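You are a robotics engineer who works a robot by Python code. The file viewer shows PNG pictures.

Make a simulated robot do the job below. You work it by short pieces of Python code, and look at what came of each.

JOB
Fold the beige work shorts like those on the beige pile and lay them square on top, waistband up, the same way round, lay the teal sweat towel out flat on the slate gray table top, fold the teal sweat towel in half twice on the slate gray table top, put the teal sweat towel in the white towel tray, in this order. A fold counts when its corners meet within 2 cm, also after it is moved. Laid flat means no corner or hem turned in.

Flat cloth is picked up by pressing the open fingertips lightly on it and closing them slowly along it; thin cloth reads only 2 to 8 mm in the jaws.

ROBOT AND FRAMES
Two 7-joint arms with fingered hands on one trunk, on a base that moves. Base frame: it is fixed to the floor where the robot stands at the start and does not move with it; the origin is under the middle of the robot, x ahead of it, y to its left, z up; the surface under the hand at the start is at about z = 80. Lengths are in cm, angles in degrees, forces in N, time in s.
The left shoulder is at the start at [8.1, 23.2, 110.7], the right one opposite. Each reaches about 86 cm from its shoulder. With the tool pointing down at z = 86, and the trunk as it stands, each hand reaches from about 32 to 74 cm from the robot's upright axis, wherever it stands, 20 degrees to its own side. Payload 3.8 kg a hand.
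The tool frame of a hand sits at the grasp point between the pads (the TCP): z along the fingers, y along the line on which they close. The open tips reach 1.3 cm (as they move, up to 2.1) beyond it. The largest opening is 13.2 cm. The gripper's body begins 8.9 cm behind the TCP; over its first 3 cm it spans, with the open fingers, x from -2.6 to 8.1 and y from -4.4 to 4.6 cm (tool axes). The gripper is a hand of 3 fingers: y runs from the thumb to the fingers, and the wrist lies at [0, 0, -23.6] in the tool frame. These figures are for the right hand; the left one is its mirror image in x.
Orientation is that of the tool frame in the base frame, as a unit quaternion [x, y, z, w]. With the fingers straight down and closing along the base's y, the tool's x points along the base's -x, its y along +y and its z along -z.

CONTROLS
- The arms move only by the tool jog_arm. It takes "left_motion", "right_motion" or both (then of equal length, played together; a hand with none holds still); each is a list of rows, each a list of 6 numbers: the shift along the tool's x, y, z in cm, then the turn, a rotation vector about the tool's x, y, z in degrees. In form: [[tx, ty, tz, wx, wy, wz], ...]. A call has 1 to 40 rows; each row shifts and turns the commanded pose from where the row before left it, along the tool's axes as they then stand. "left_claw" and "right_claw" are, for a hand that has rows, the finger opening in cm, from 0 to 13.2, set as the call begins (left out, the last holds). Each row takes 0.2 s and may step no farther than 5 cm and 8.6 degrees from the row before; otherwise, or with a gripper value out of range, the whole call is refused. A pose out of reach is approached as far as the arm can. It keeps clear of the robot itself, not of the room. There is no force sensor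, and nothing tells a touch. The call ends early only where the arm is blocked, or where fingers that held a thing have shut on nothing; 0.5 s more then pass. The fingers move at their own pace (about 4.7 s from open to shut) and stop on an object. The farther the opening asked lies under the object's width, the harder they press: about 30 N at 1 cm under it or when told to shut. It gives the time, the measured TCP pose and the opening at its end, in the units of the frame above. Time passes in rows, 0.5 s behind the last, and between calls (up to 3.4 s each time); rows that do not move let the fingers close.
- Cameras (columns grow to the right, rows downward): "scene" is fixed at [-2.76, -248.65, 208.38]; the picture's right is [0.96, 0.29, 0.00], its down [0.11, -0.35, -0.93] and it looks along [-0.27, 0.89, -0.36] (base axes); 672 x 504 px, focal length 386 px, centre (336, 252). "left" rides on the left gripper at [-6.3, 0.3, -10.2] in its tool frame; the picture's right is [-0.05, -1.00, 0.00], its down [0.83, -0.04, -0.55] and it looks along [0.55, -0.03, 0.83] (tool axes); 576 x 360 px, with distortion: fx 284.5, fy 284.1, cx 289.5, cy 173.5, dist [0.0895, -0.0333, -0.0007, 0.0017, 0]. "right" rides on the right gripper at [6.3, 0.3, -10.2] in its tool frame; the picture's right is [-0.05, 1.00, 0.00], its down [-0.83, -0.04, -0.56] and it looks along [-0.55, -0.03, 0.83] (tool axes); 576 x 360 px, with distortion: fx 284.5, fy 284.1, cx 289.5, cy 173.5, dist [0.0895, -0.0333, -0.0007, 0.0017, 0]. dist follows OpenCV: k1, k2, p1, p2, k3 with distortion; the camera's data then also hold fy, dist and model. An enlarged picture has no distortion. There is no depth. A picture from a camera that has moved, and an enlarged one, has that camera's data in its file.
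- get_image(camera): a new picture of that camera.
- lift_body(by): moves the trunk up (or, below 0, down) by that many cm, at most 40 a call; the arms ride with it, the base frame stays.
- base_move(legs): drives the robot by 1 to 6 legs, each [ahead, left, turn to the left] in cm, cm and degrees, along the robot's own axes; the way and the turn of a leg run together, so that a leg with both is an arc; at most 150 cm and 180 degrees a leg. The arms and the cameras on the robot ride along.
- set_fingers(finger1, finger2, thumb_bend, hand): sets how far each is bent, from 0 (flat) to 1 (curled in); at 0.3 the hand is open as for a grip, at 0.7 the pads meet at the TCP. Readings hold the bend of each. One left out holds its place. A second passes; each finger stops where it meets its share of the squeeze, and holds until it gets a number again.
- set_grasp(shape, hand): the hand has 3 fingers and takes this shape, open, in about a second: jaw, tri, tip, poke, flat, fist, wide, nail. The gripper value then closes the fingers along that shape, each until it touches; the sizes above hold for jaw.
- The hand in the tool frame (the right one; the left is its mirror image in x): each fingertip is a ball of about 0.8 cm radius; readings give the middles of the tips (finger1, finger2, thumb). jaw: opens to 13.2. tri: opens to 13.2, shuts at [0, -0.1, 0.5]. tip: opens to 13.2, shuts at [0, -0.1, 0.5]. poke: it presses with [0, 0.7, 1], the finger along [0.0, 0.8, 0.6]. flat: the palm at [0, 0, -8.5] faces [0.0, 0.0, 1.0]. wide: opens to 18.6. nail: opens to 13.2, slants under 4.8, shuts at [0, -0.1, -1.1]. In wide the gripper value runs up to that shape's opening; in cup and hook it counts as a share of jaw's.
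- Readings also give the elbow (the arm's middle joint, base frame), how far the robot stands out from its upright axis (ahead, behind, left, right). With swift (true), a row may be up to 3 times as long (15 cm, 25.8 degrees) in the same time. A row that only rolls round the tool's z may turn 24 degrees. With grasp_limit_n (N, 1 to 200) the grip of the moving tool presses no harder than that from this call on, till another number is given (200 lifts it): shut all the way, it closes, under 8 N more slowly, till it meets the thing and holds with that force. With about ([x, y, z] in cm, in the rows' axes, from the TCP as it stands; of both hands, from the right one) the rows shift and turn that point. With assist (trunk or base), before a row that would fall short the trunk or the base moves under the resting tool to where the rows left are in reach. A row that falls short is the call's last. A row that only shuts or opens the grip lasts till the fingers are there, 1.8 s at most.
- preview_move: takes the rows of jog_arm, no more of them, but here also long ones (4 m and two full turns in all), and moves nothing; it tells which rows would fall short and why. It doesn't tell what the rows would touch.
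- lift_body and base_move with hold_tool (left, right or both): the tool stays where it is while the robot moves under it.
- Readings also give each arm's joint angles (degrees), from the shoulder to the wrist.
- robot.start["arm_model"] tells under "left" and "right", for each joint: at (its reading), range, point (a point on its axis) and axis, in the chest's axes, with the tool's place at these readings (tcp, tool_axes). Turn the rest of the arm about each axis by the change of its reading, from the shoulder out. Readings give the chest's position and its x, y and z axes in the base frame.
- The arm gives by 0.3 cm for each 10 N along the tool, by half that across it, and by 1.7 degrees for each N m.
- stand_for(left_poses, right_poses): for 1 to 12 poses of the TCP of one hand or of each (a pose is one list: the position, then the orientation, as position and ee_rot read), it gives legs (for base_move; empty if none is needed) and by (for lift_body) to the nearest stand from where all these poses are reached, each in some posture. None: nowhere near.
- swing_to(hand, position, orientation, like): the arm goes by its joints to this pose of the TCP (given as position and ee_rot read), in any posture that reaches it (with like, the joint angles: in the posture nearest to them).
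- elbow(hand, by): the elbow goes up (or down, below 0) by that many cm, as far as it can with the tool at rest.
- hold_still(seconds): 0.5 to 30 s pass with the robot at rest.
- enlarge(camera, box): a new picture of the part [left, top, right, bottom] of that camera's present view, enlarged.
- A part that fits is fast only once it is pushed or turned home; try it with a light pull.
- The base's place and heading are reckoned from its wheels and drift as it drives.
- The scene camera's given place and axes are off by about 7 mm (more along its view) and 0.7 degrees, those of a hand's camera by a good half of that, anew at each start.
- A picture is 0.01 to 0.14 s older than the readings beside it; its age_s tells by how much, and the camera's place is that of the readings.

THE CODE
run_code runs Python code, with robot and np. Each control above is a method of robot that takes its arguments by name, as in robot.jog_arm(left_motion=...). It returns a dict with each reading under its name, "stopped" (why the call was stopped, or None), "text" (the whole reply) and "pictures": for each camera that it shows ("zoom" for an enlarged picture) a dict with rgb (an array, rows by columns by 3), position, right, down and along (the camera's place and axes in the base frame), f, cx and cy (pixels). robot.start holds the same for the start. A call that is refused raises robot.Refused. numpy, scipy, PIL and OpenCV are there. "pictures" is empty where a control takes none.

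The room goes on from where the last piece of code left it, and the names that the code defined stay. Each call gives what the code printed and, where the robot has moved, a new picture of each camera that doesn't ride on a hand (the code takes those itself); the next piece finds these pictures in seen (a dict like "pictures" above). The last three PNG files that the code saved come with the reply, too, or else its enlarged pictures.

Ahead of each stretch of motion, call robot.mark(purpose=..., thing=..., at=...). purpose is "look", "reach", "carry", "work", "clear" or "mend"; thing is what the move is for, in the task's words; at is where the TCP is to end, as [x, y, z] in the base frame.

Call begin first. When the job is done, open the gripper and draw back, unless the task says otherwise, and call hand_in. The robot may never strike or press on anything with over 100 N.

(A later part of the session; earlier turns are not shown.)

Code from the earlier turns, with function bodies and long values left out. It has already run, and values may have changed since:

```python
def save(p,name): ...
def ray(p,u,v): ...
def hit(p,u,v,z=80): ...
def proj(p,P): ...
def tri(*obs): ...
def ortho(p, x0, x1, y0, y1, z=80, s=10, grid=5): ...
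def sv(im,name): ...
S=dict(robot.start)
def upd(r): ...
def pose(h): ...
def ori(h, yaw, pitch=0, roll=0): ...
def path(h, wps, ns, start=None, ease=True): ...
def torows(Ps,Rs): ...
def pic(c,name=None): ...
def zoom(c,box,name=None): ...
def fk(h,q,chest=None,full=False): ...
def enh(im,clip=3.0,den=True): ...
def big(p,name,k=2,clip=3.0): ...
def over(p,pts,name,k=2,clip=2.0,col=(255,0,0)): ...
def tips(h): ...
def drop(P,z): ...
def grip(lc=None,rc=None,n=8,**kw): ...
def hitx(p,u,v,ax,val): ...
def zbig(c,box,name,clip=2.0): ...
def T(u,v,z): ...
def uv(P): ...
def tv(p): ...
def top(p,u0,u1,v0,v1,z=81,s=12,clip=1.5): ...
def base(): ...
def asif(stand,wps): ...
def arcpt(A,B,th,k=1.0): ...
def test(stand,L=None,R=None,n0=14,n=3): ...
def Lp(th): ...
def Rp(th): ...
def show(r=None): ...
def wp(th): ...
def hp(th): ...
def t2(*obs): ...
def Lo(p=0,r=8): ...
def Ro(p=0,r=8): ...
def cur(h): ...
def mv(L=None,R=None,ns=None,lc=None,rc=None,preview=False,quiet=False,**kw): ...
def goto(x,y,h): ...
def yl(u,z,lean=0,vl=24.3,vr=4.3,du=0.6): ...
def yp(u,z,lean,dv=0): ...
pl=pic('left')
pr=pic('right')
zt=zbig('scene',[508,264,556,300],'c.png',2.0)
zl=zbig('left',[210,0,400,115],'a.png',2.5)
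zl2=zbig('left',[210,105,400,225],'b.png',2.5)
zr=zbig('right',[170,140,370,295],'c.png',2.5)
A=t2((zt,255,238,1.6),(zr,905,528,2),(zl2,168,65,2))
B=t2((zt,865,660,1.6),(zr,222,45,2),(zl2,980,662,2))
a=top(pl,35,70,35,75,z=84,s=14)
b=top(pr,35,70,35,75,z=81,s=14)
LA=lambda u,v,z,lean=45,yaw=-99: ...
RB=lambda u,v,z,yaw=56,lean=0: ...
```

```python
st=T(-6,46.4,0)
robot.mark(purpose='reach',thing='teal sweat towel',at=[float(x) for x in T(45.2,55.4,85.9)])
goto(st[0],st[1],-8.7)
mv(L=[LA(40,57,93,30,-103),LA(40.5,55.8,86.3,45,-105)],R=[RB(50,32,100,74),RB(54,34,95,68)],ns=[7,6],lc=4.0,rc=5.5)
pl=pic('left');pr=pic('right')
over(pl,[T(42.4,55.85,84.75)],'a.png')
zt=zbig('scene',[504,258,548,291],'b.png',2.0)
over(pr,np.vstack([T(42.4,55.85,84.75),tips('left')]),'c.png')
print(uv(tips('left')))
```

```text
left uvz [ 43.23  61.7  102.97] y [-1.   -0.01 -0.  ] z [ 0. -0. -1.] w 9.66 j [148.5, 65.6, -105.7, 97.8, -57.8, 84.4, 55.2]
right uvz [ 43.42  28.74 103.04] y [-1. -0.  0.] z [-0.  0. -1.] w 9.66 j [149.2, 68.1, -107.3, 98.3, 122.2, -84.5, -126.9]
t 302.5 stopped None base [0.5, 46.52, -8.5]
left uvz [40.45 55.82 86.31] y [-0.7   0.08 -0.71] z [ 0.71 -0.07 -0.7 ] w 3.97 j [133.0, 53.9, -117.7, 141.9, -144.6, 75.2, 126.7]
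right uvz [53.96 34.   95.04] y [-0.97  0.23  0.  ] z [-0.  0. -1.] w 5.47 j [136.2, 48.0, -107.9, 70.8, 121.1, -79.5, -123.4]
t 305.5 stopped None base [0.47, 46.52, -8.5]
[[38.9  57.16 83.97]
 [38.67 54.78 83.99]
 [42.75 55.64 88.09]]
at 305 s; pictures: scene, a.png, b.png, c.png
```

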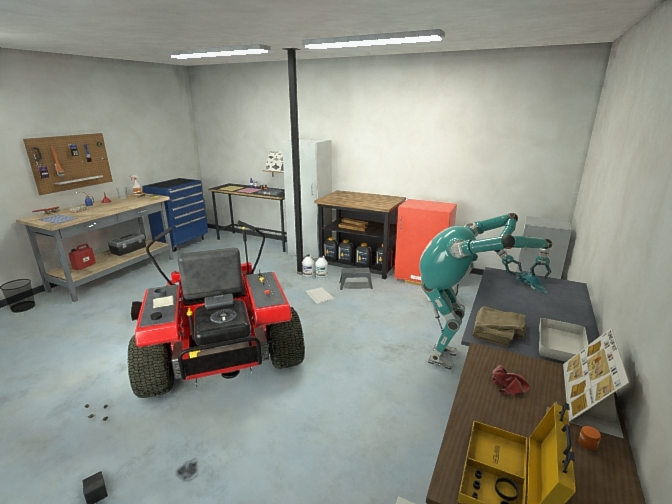

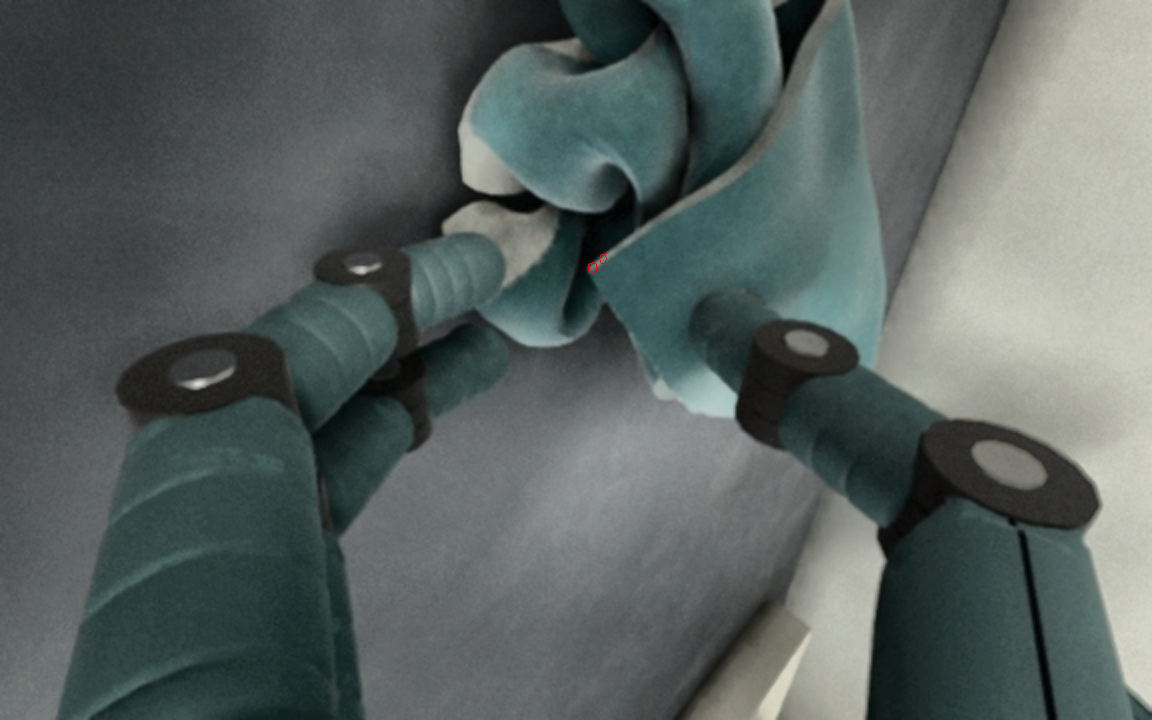

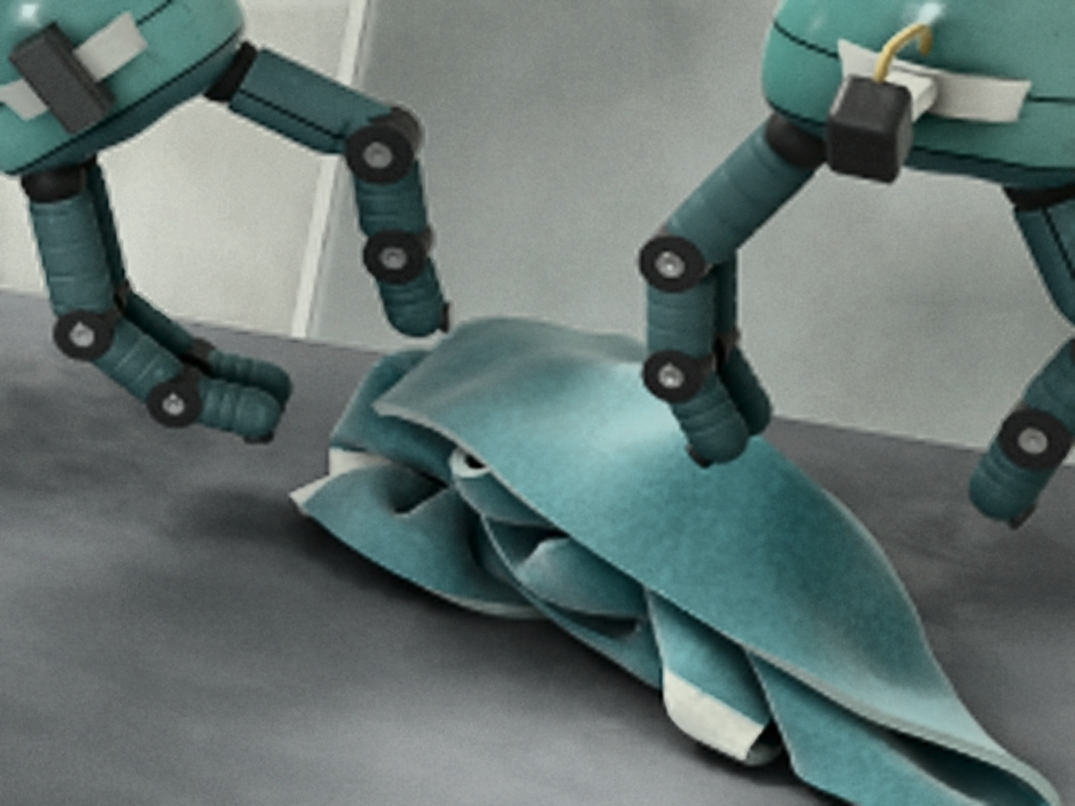

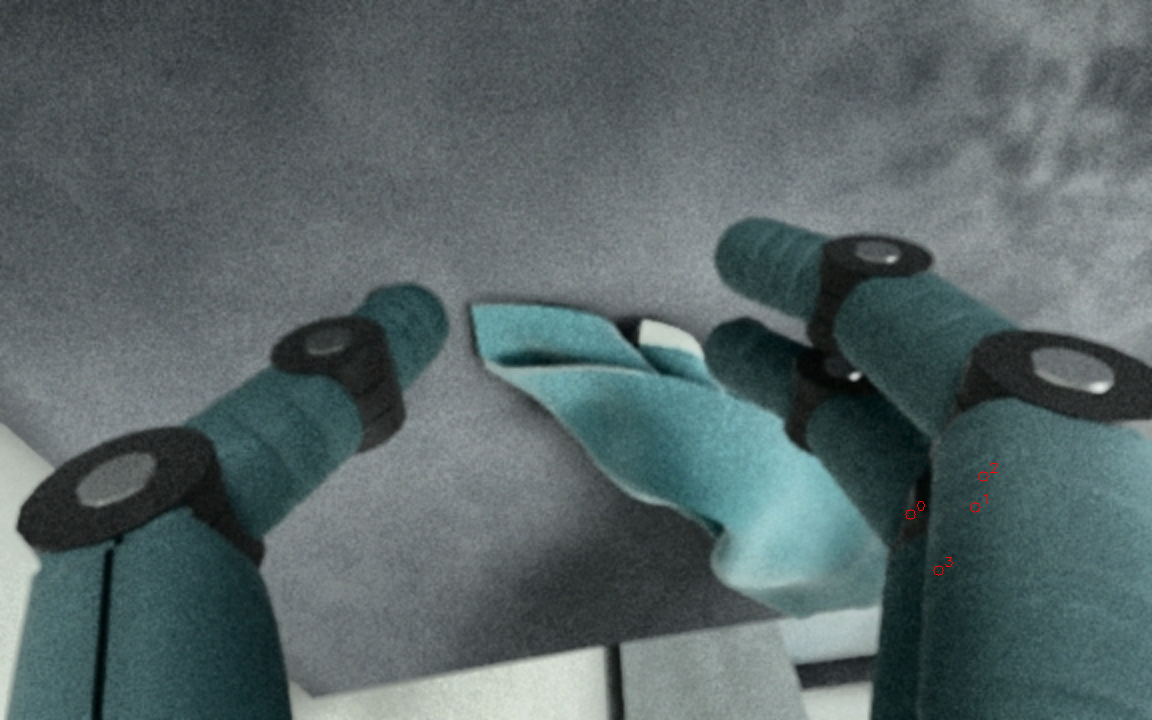

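```python
tp=tips('left'); pp=(proj(zt,tp)+.5)*1.6; obs=np.array([[268,383],[257,414],[415,308]])
print(pp,obs-pp); off=(obs-pp).mean(0)
print('A',t2((zt,375-off[0],406-off[1],1.6),(pl,592,268,2)))
print('hem pt',t2((zt,452-off[0],438-off[1],1.6),(pl,690,195,2)))
print('roll',t2((zt,452-off[0],462-off[1],1.6),(pl,632,190,2)))
print('white top',t2((zt,331-off[0],450-off[1],1.6),(pl,520,285,2)))
print('lump',t2((zt,380-off[0],360-off[1],1.6),(pl,560,100,2)))
```

```text
[[167.82 420.3 ]
 [155.87 446.9 ]
 [320.66 340.96]] [[100.18 -37.3 ]
 [101.13 -32.9 ]
 [ 94.34 -32.96]]
A (array([42.23, 55.76, 84.61]), [0.23, 0.23])
hem pt (array([45.03, 56.43, 84.4 ]), [1.03, 1.03])
roll (array([44.89, 56.41, 83.16]), [0.55, 0.55])
white top (array([41.19, 55.12, 83.09]), [0.19, 0.19])
lump (array([42.  , 59.68, 84.38]), [0.06, 0.06])
at 305 s; pictures: none, as the robot has not moved
```

```python
robot.mark(purpose='reach',thing='teal sweat towel',at=[float(x) for x in T(45.3,55.6,86.0)])
mv(L=[LA(42.5,55.7,85.95,45,-105),LA(45.3,55.6,86.0,45,-105)],ns=[2,4])
pl=pic('left'); over(pl,[],'a.png')
zt=zbig('scene',[504,258,548,291],'b.png',2.0)
```

```text
left uvz [45.22 55.63 86.01] y [-0.7   0.08 -0.71] z [ 0.7  -0.07 -0.71] w 3.97 j [132.8, 54.8, -118.1, 132.9, -143.4, 67.5, 120.5]
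right uvz [53.96 34.   95.04] y [-0.97  0.23  0.  ] z [-0.  0. -1.] w 5.47 j [136.2, 48.1, -107.9, 70.8, 121.1, -79.4, -123.4]
t 306.9 stopped None base [0.47, 46.52, -8.5]
at 307 s; pictures: scene, a.png, b.png
```

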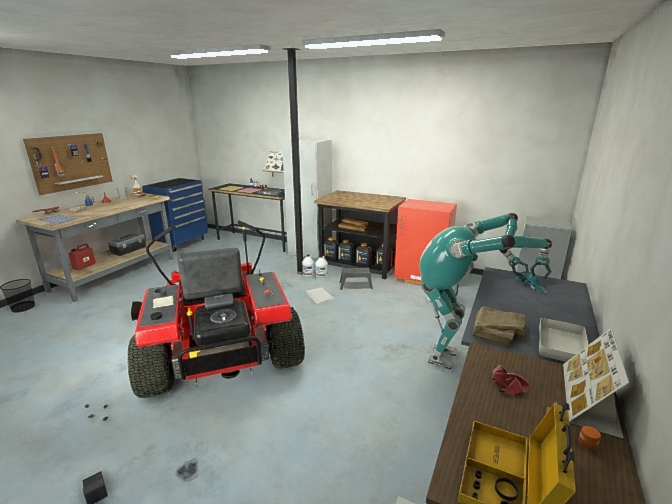

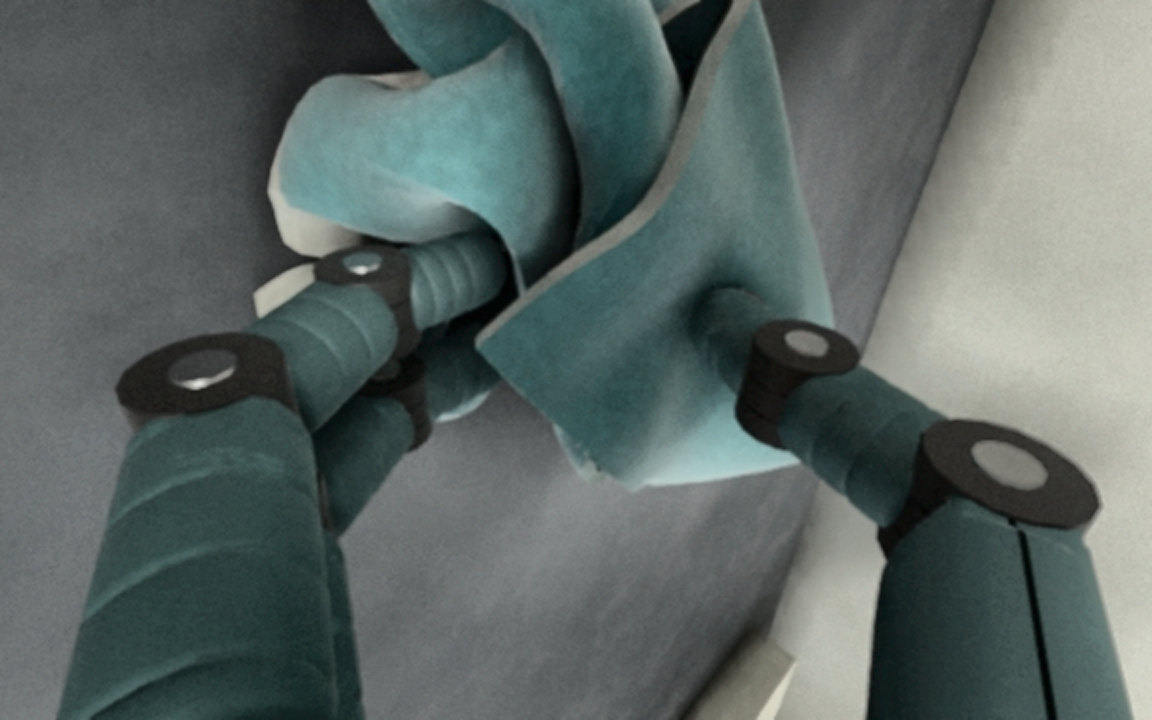

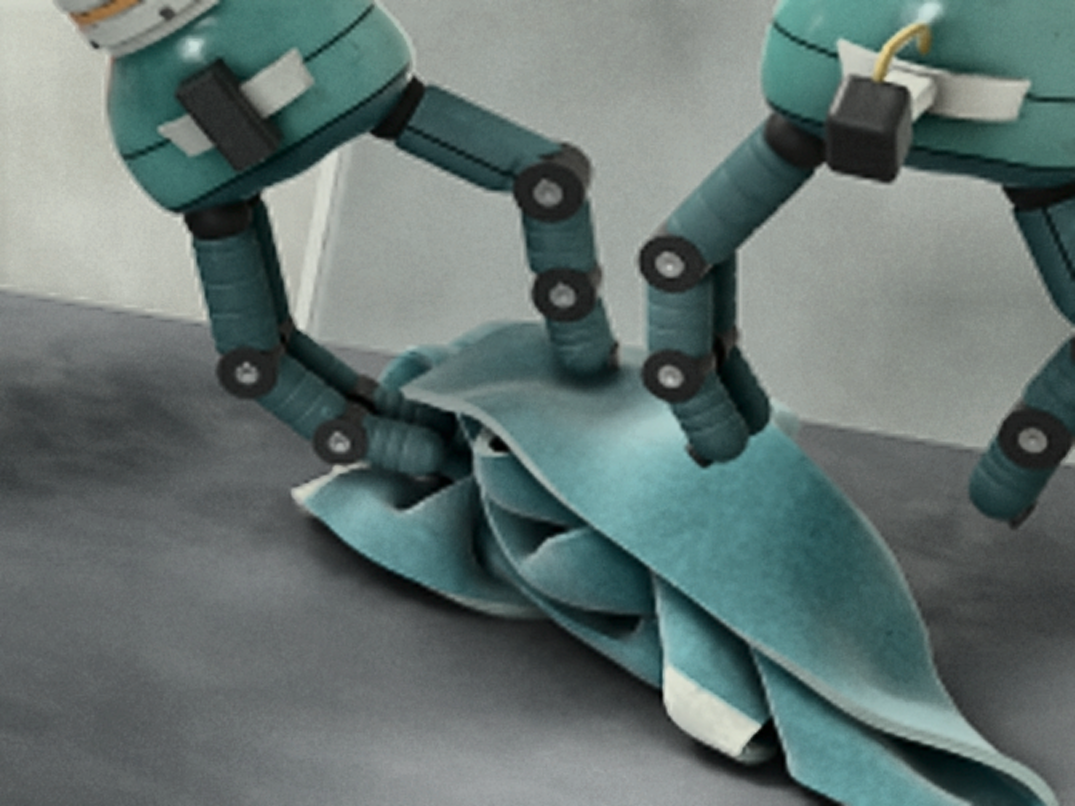

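```python
mv(L=[LA(45.3,55.4,87.0,45,-105),LA(45.3,55.4,87.0,45,-105)],ns=[5,5],lc=0)
pl=pic('left'); over(pl,[],'a.png')
zt=zbig('scene',[504,258,548,291],'b.png',2.0)
```

```text
left uvz [45.28 55.44 86.98] y [-0.7   0.08 -0.71] z [ 0.71 -0.07 -0.71] w 0.0 j [133.9, 55.3, -117.3, 133.1, -141.6, 67.4, 119.6]
right uvz [53.96 34.   95.04] y [-0.97  0.22  0.  ] z [-0.  0. -1.] w 5.47 j [136.2, 48.1, -107.9, 70.8, 121.1, -79.4, -123.4]
t 309.5 stopped None base [0.47, 46.52, -8.5]
at 310 s; pictures: scene, a.png, b.png
```

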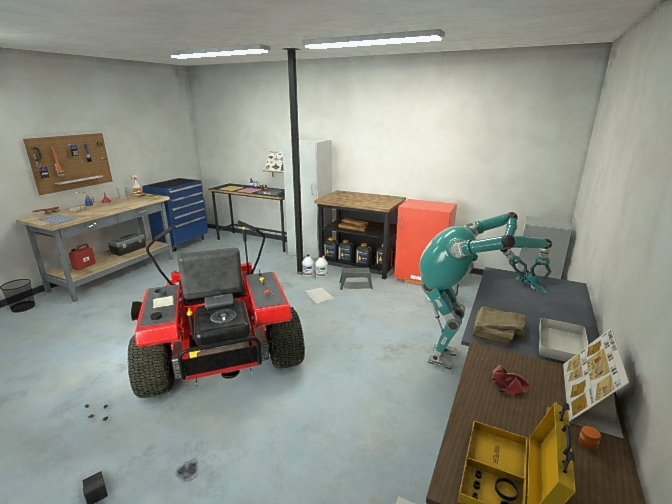

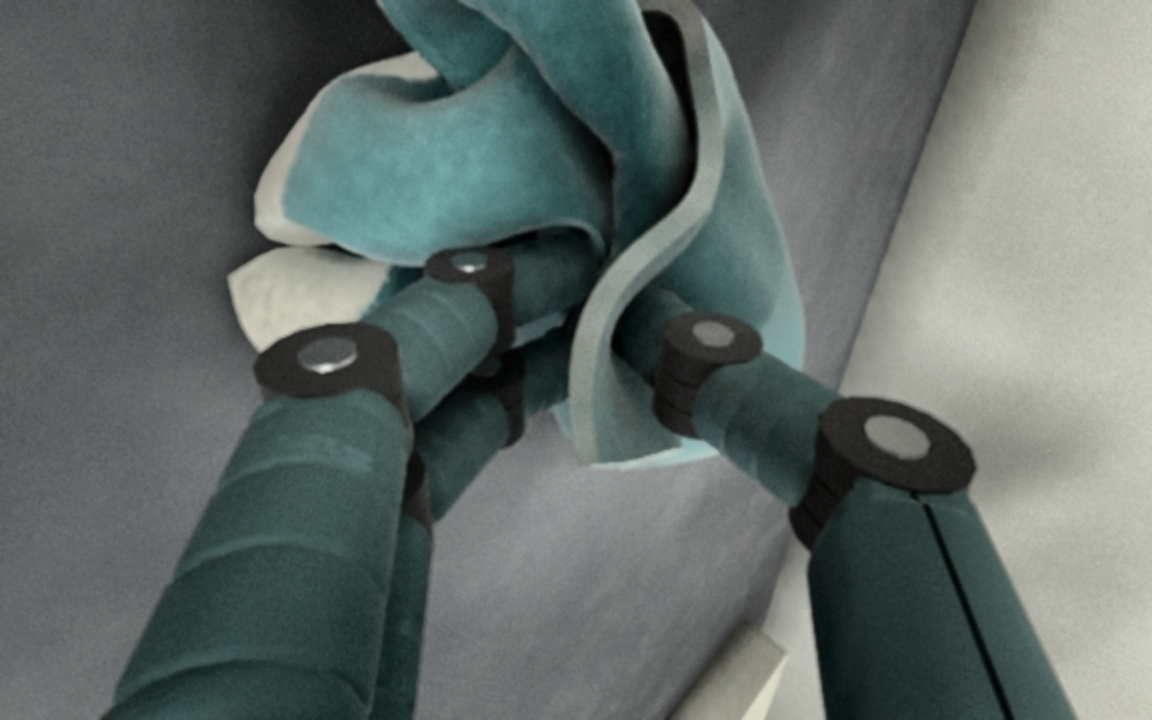

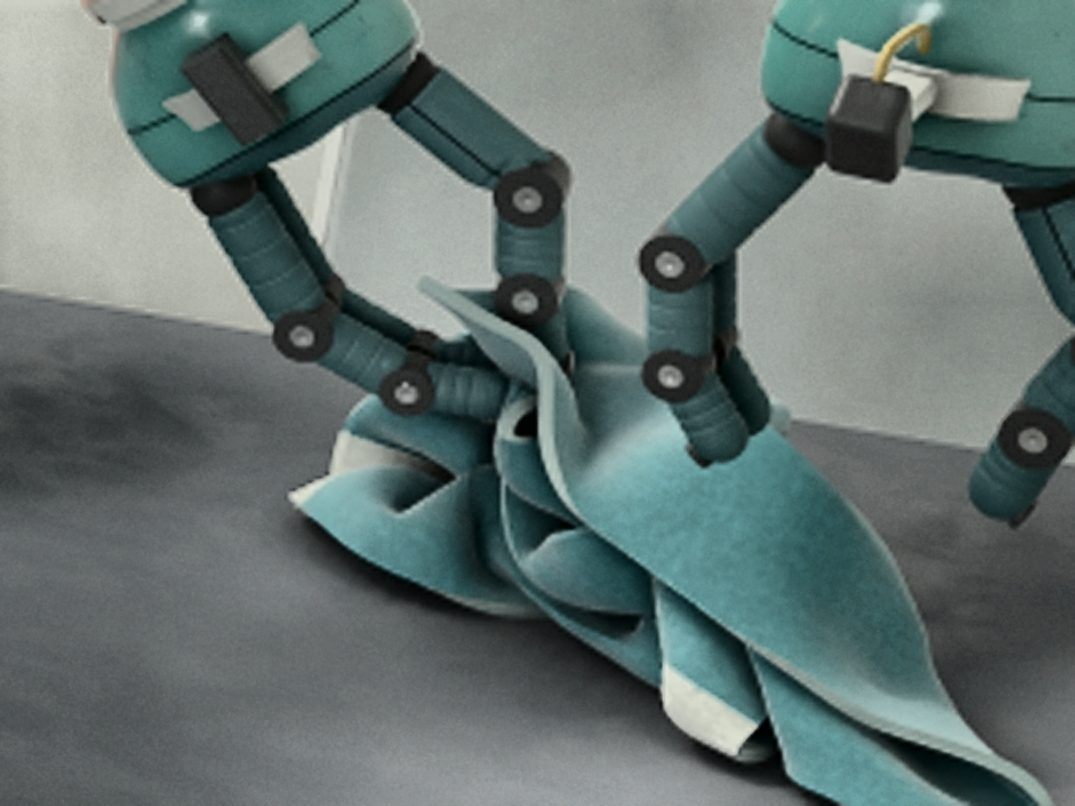

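```python
robot.mark(purpose='work',thing='teal sweat towel',at=[float(x) for x in T(50,55.5,95)])
mv(L=[LA(46,55.5,90.5,40,-103),LA(50,55.5,95,25,-99)],R=[RB(56,35.5,93,63),RB(57.5,37.5,90.5,58)],ns=[4,5])
pl=pic('left');pr=pic('right')
over(pl,[],'a.png')
zt=zbig('scene',[508,255,560,298],'b.png',2.0)
over(pr,[T(61.44,39.55,80.6)],'c.png')
```

```text
left uvz [49.97 55.6  94.98] y [-0.91  0.   -0.42] z [ 0.42  0.   -0.91] w 0.0 j [145.4, 56.2, -112.6, 108.0, -89.1, 59.9, 80.1]
right uvz [57.44 37.51 90.56] y [-0.92  0.4   0.  ] z [-0.  0. -1.] w 5.47 j [130.9, 36.8, -109.4, 55.7, 122.9, -77.8, -117.8]
t 311.8 stopped None base [0.47, 46.52, -8.5]
at 312 s; pictures: scene, a.png, b.png, c.png
```

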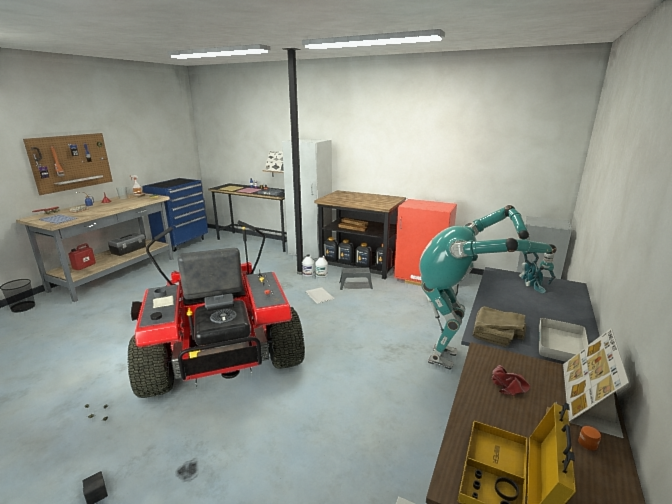

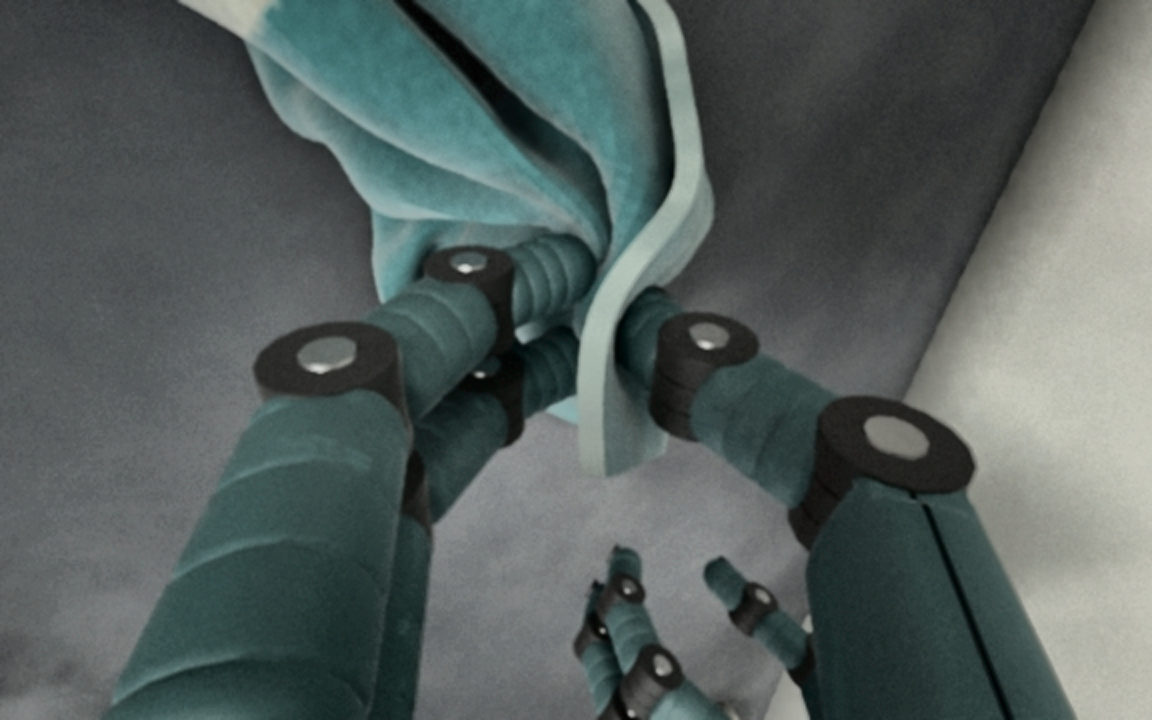

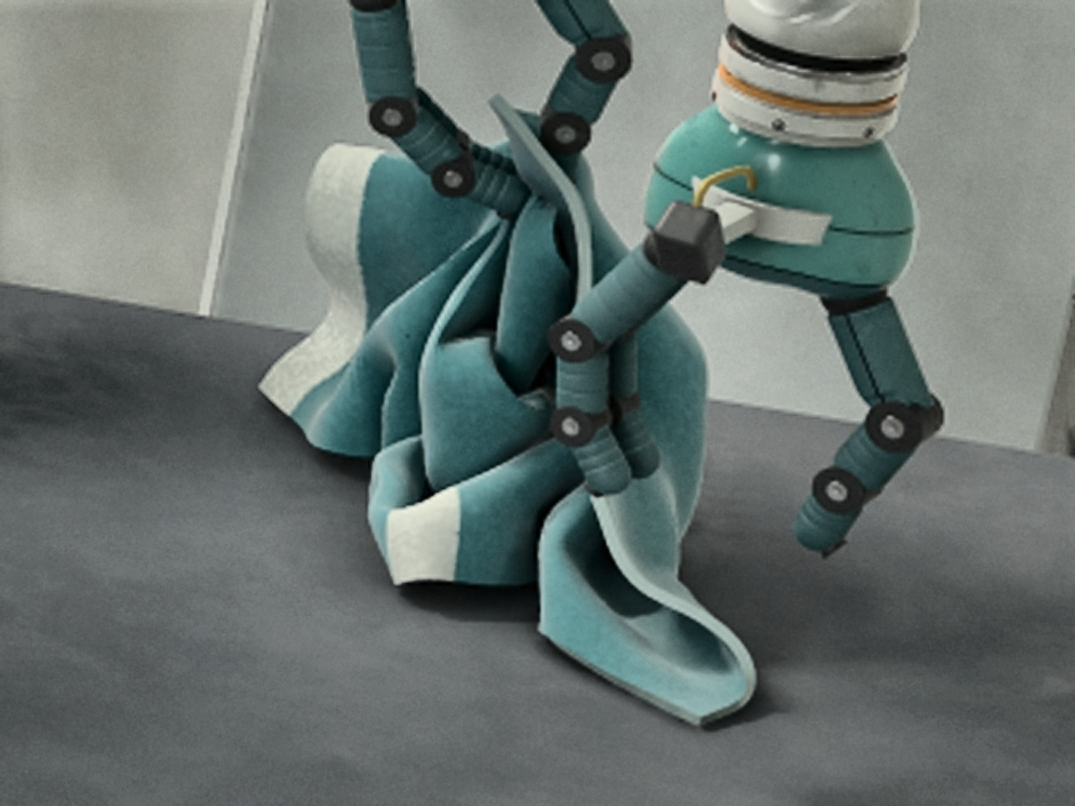

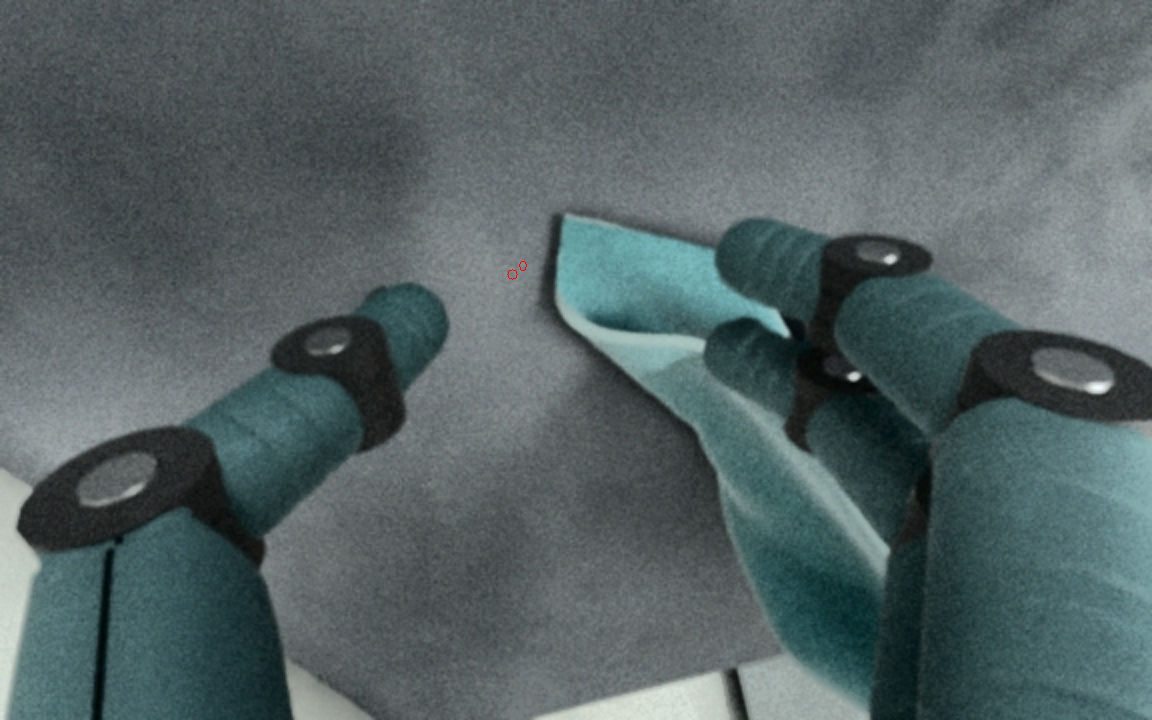

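```python
robot.mark(purpose='mend',thing='teal sweat towel',at=[float(x) for x in T(52,55.3,90)])
mv(L=[LA(52,55.3,90,62,-103)],ns=[7])
pl=pic('left'); over(pl,[],'a.png')
zt=zbig('scene',[504,255,556,298],'b.png',2.0)
```

```text
left uvz [51.96 55.31 90.08] y [-0.46  0.03 -0.89] z [ 0.88 -0.06 -0.46] w 0.0 j [132.2, 51.8, -120.6, 126.8, -158.9, 73.9, 127.6]
right uvz [57.48 37.51 90.57] y [-0.92  0.4   0.  ] z [-0.  0. -1.] w 5.47 j [130.9, 36.8, -109.4, 55.7, 122.8, -77.8, -117.8]
t 314.0 stopped None base [0.47, 46.52, -8.5]
at 314 s; pictures: scene, a.png, b.png
```

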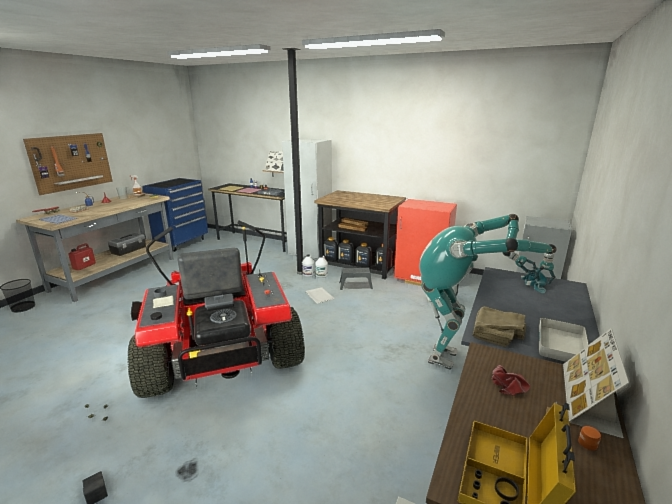

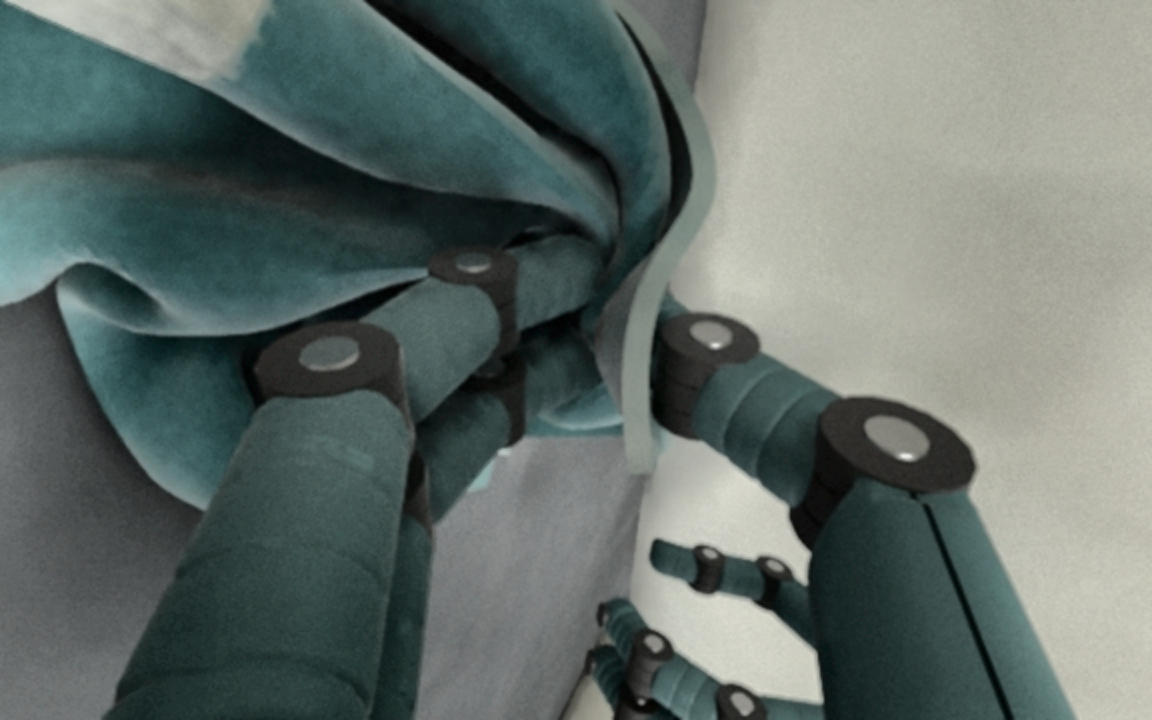

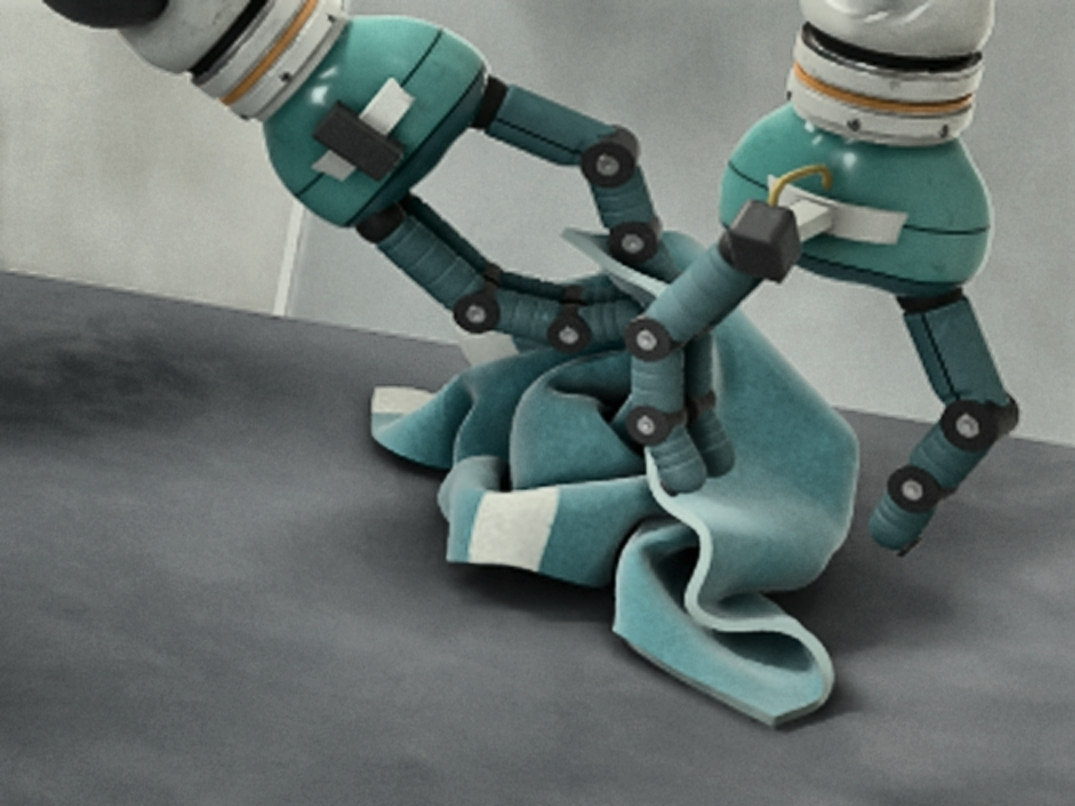

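```python
mv(L=[LA(52,55.3,90.5,62,-103)],ns=[5],lc=2.4)
pl=pic('left'); over(pl,[],'a.png')
zt=zbig('scene',[504,255,556,298],'b.png',2.0)
```

```text
left uvz [51.94 55.31 90.47] y [-0.46  0.03 -0.89] z [ 0.88 -0.06 -0.46] w 2.53 j [132.7, 52.2, -120.3, 127.0, -158.3, 73.8, 127.1]
right uvz [57.47 37.51 90.54] y [-0.92  0.4   0.  ] z [-0.  0. -1.] w 5.47 j [130.9, 36.8, -109.4, 55.6, 122.8, -77.8, -117.8]
t 316.0 stopped None base [0.47, 46.52, -8.5]
at 316 s; pictures: scene, a.png, b.png
```

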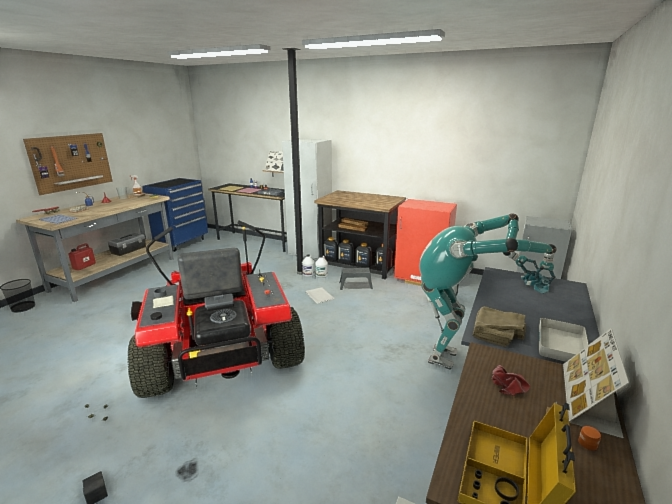

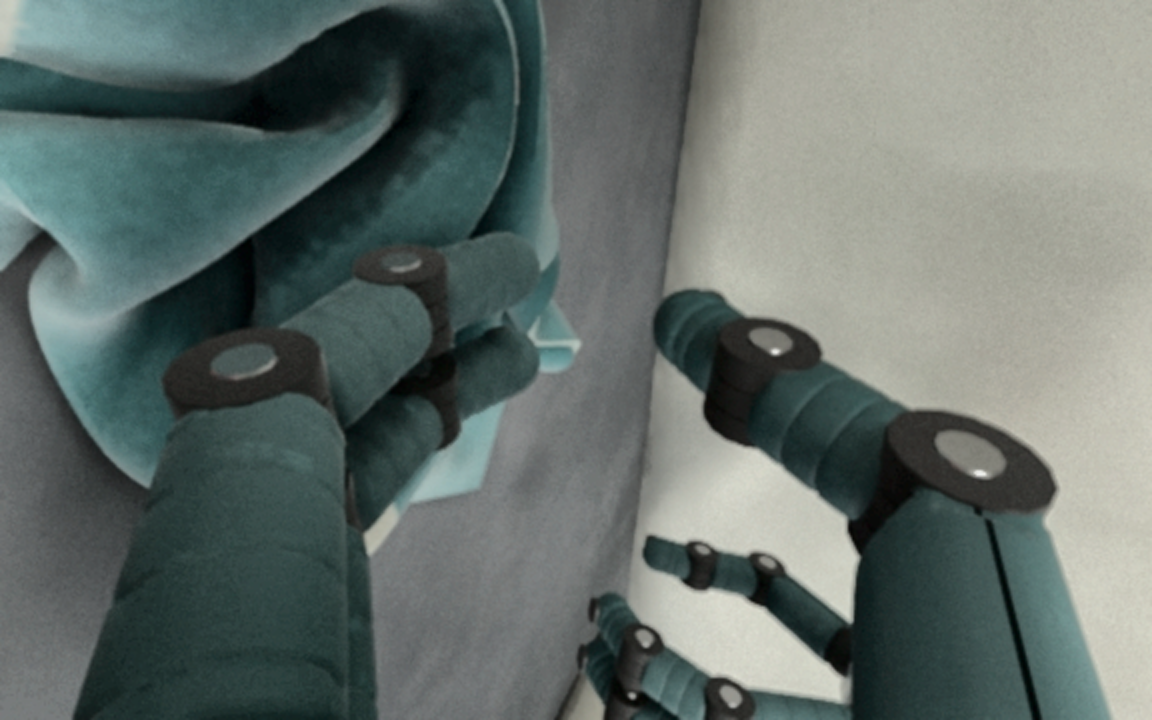

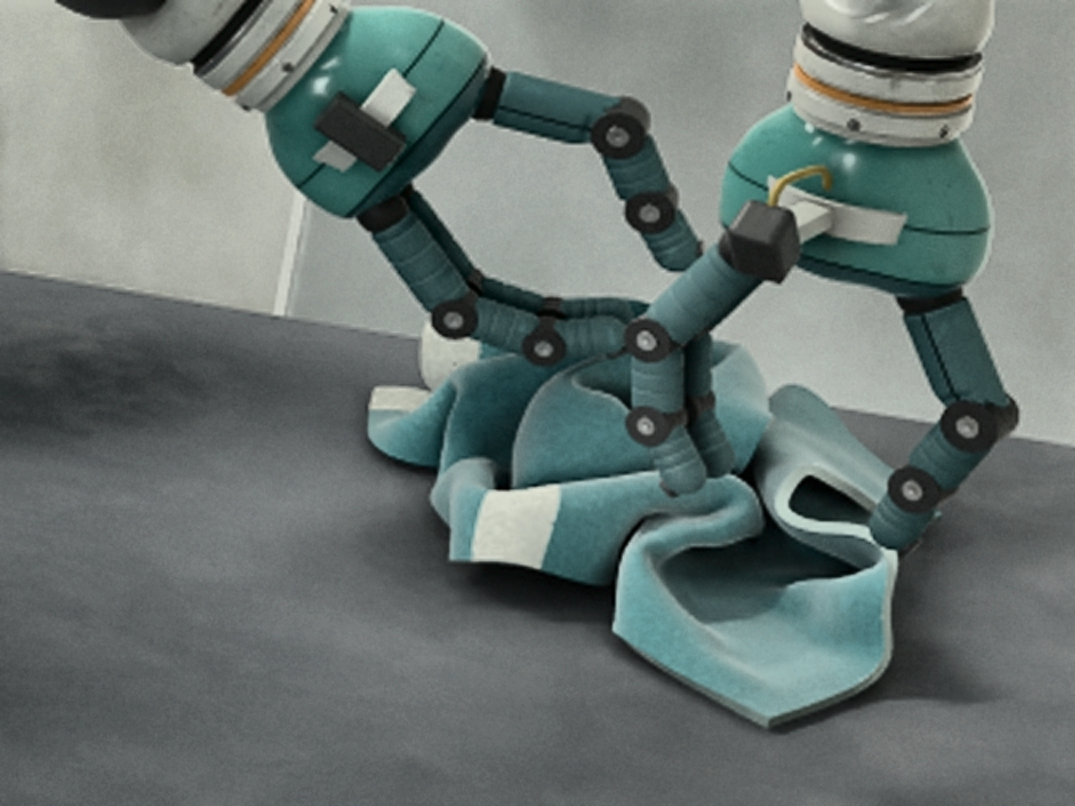

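```python
pr=pic('right'); over(pr,[],'a.png')
zr=zbig('right',[170,90,420,320],'b.png',2.5)
zt=zbig('scene',[528,272,556,297],'c.png',2.0)
```

```text
at 316 s; pictures: a.png, b.png, c.png
```

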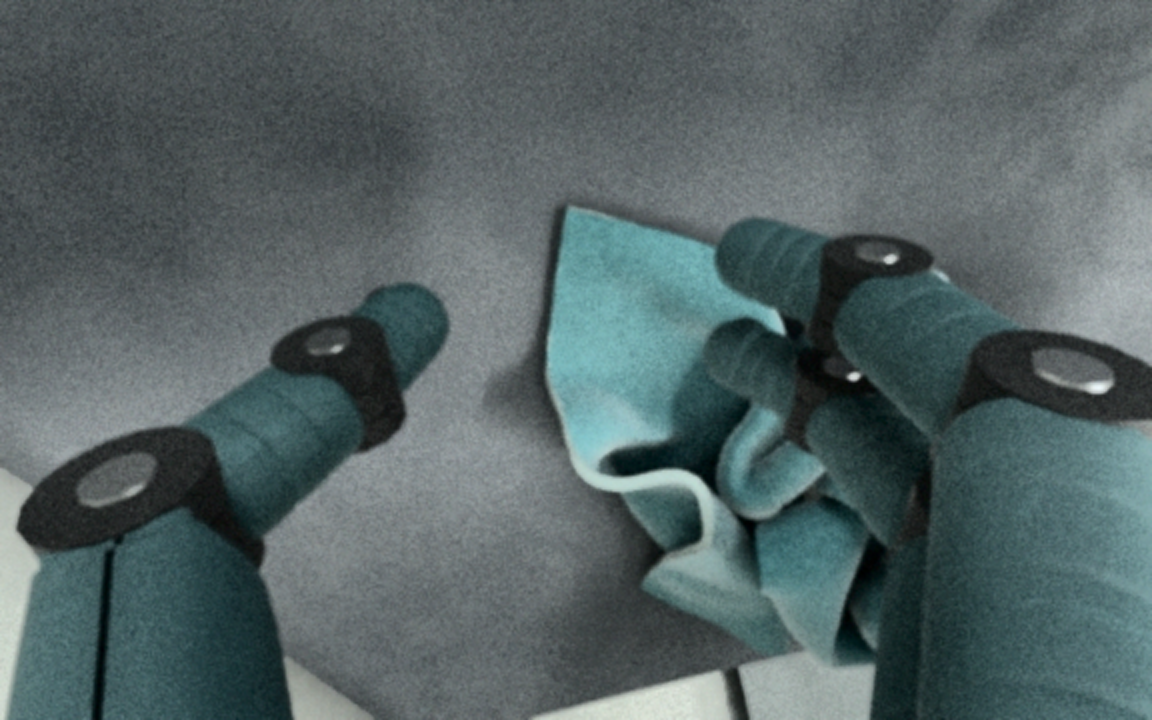

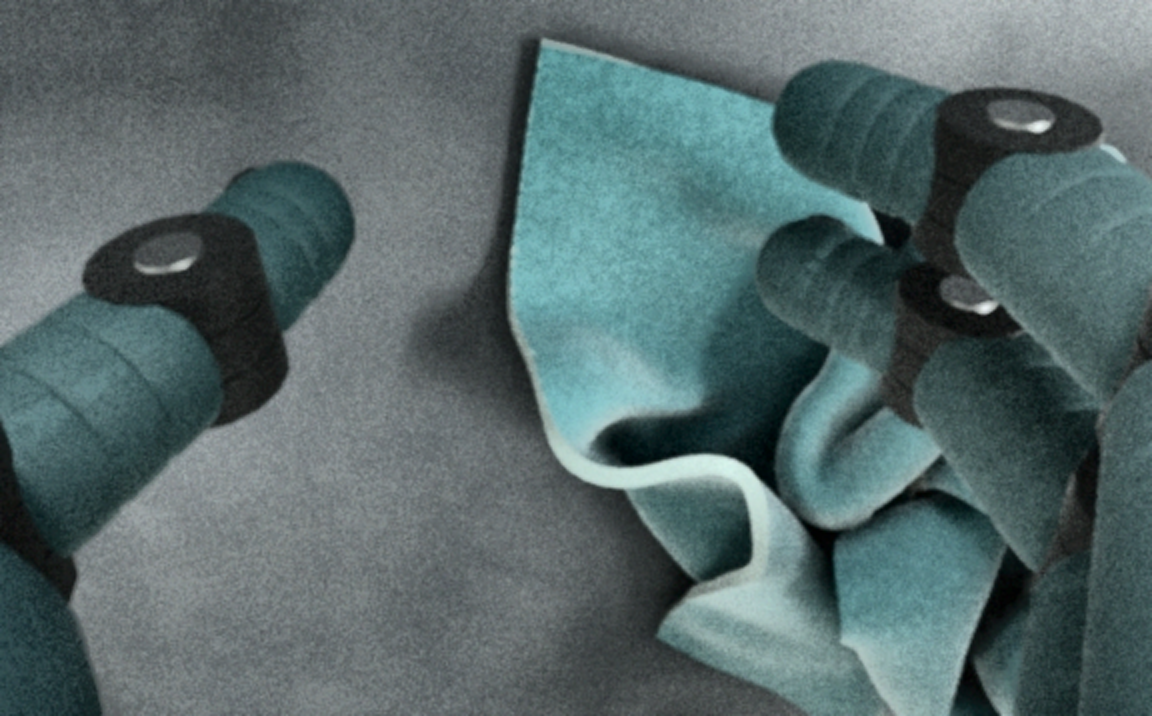

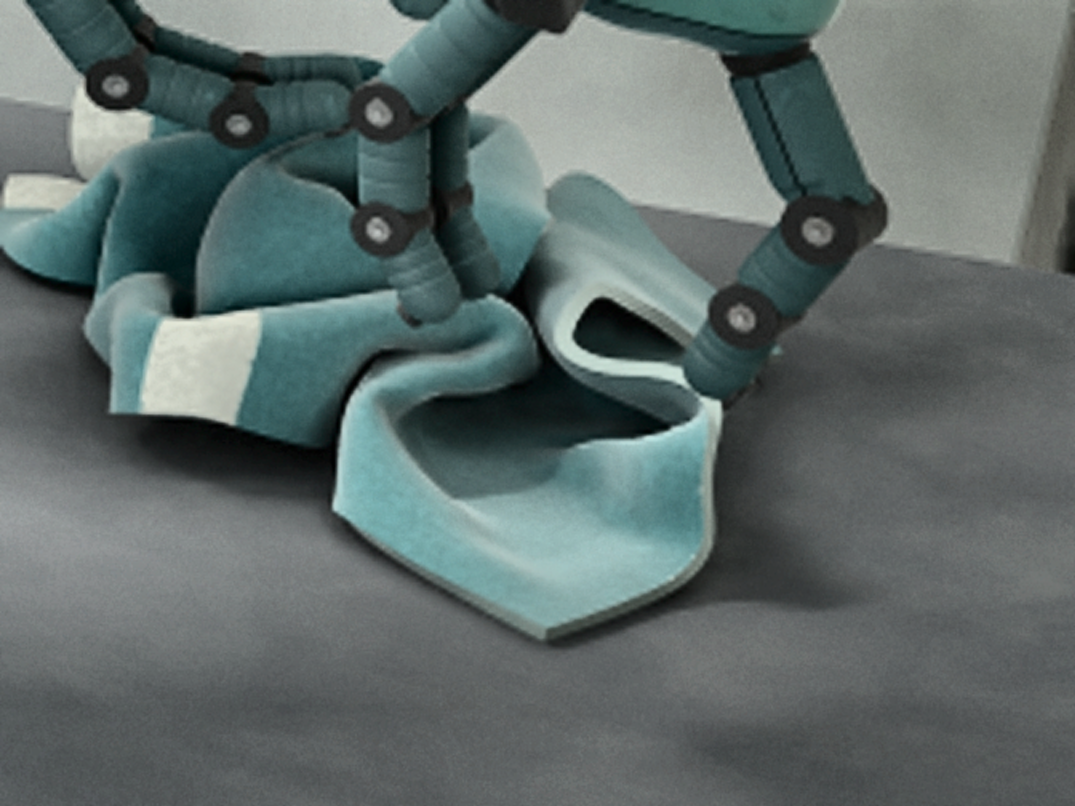

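```python
for n,(x,y) in dict(A=(658,637),B=(543,40),Bhem=(510,300),Blong=(775,103),Along=(790,700)).items(): print(n,uv(hit(zr,x/2,y/2,80.6)),uv(hit(zr,x/2,y/2,82)))
robot.mark(purpose='reach',thing='teal sweat towel',at=[float(x) for x in T(59,61,93)])
mv(L=[LA(52.5,57,94,45,-101),LA(58,62,94,0,-99)],ns=[4,8],lc=5)
pl=pic('left'); over(pl,[],'a.png')
pr=pic('right')
sv(np.hstack([top(pl,35,72,32,72,z=81,s=14),top(pr,35,72,32,72,z=81,s=14)]),'b.png')
zt=zbig('scene',[514,262,562,298],'c.png',2.0)
```

```text
A [64.89 60.68 80.6 ] [64.18 58.67 82.  ]
B [58.27 38.13 80.6 ] [58.02 37.68 82.  ]
Bhem [62.47 44.37 80.6 ] [61.93 43.49 82.  ]
Blong [53.97 42.01 80.6 ] [54.02 41.29 82.  ]
Along [61.79 66.96 80.6 ] [61.29 64.51 82.  ]
left uvz [57.94 61.99 94.04] y [-1.  0.  0.] z [-0. -0. -1.] w 5.02 j [132.5, 45.4, -109.4, 57.3, -57.6, 81.4, 32.1]
right uvz [57.47 37.51 90.56] y [-0.92  0.4   0.  ] z [-0.  0. -1.] w 5.47 j [130.9, 36.8, -109.4, 55.7, 122.8, -77.8, -117.8]
t 318.9 stopped None base [0.47, 46.52, -8.5]
at 319 s; pictures: scene, a.png, b.png, c.png
```

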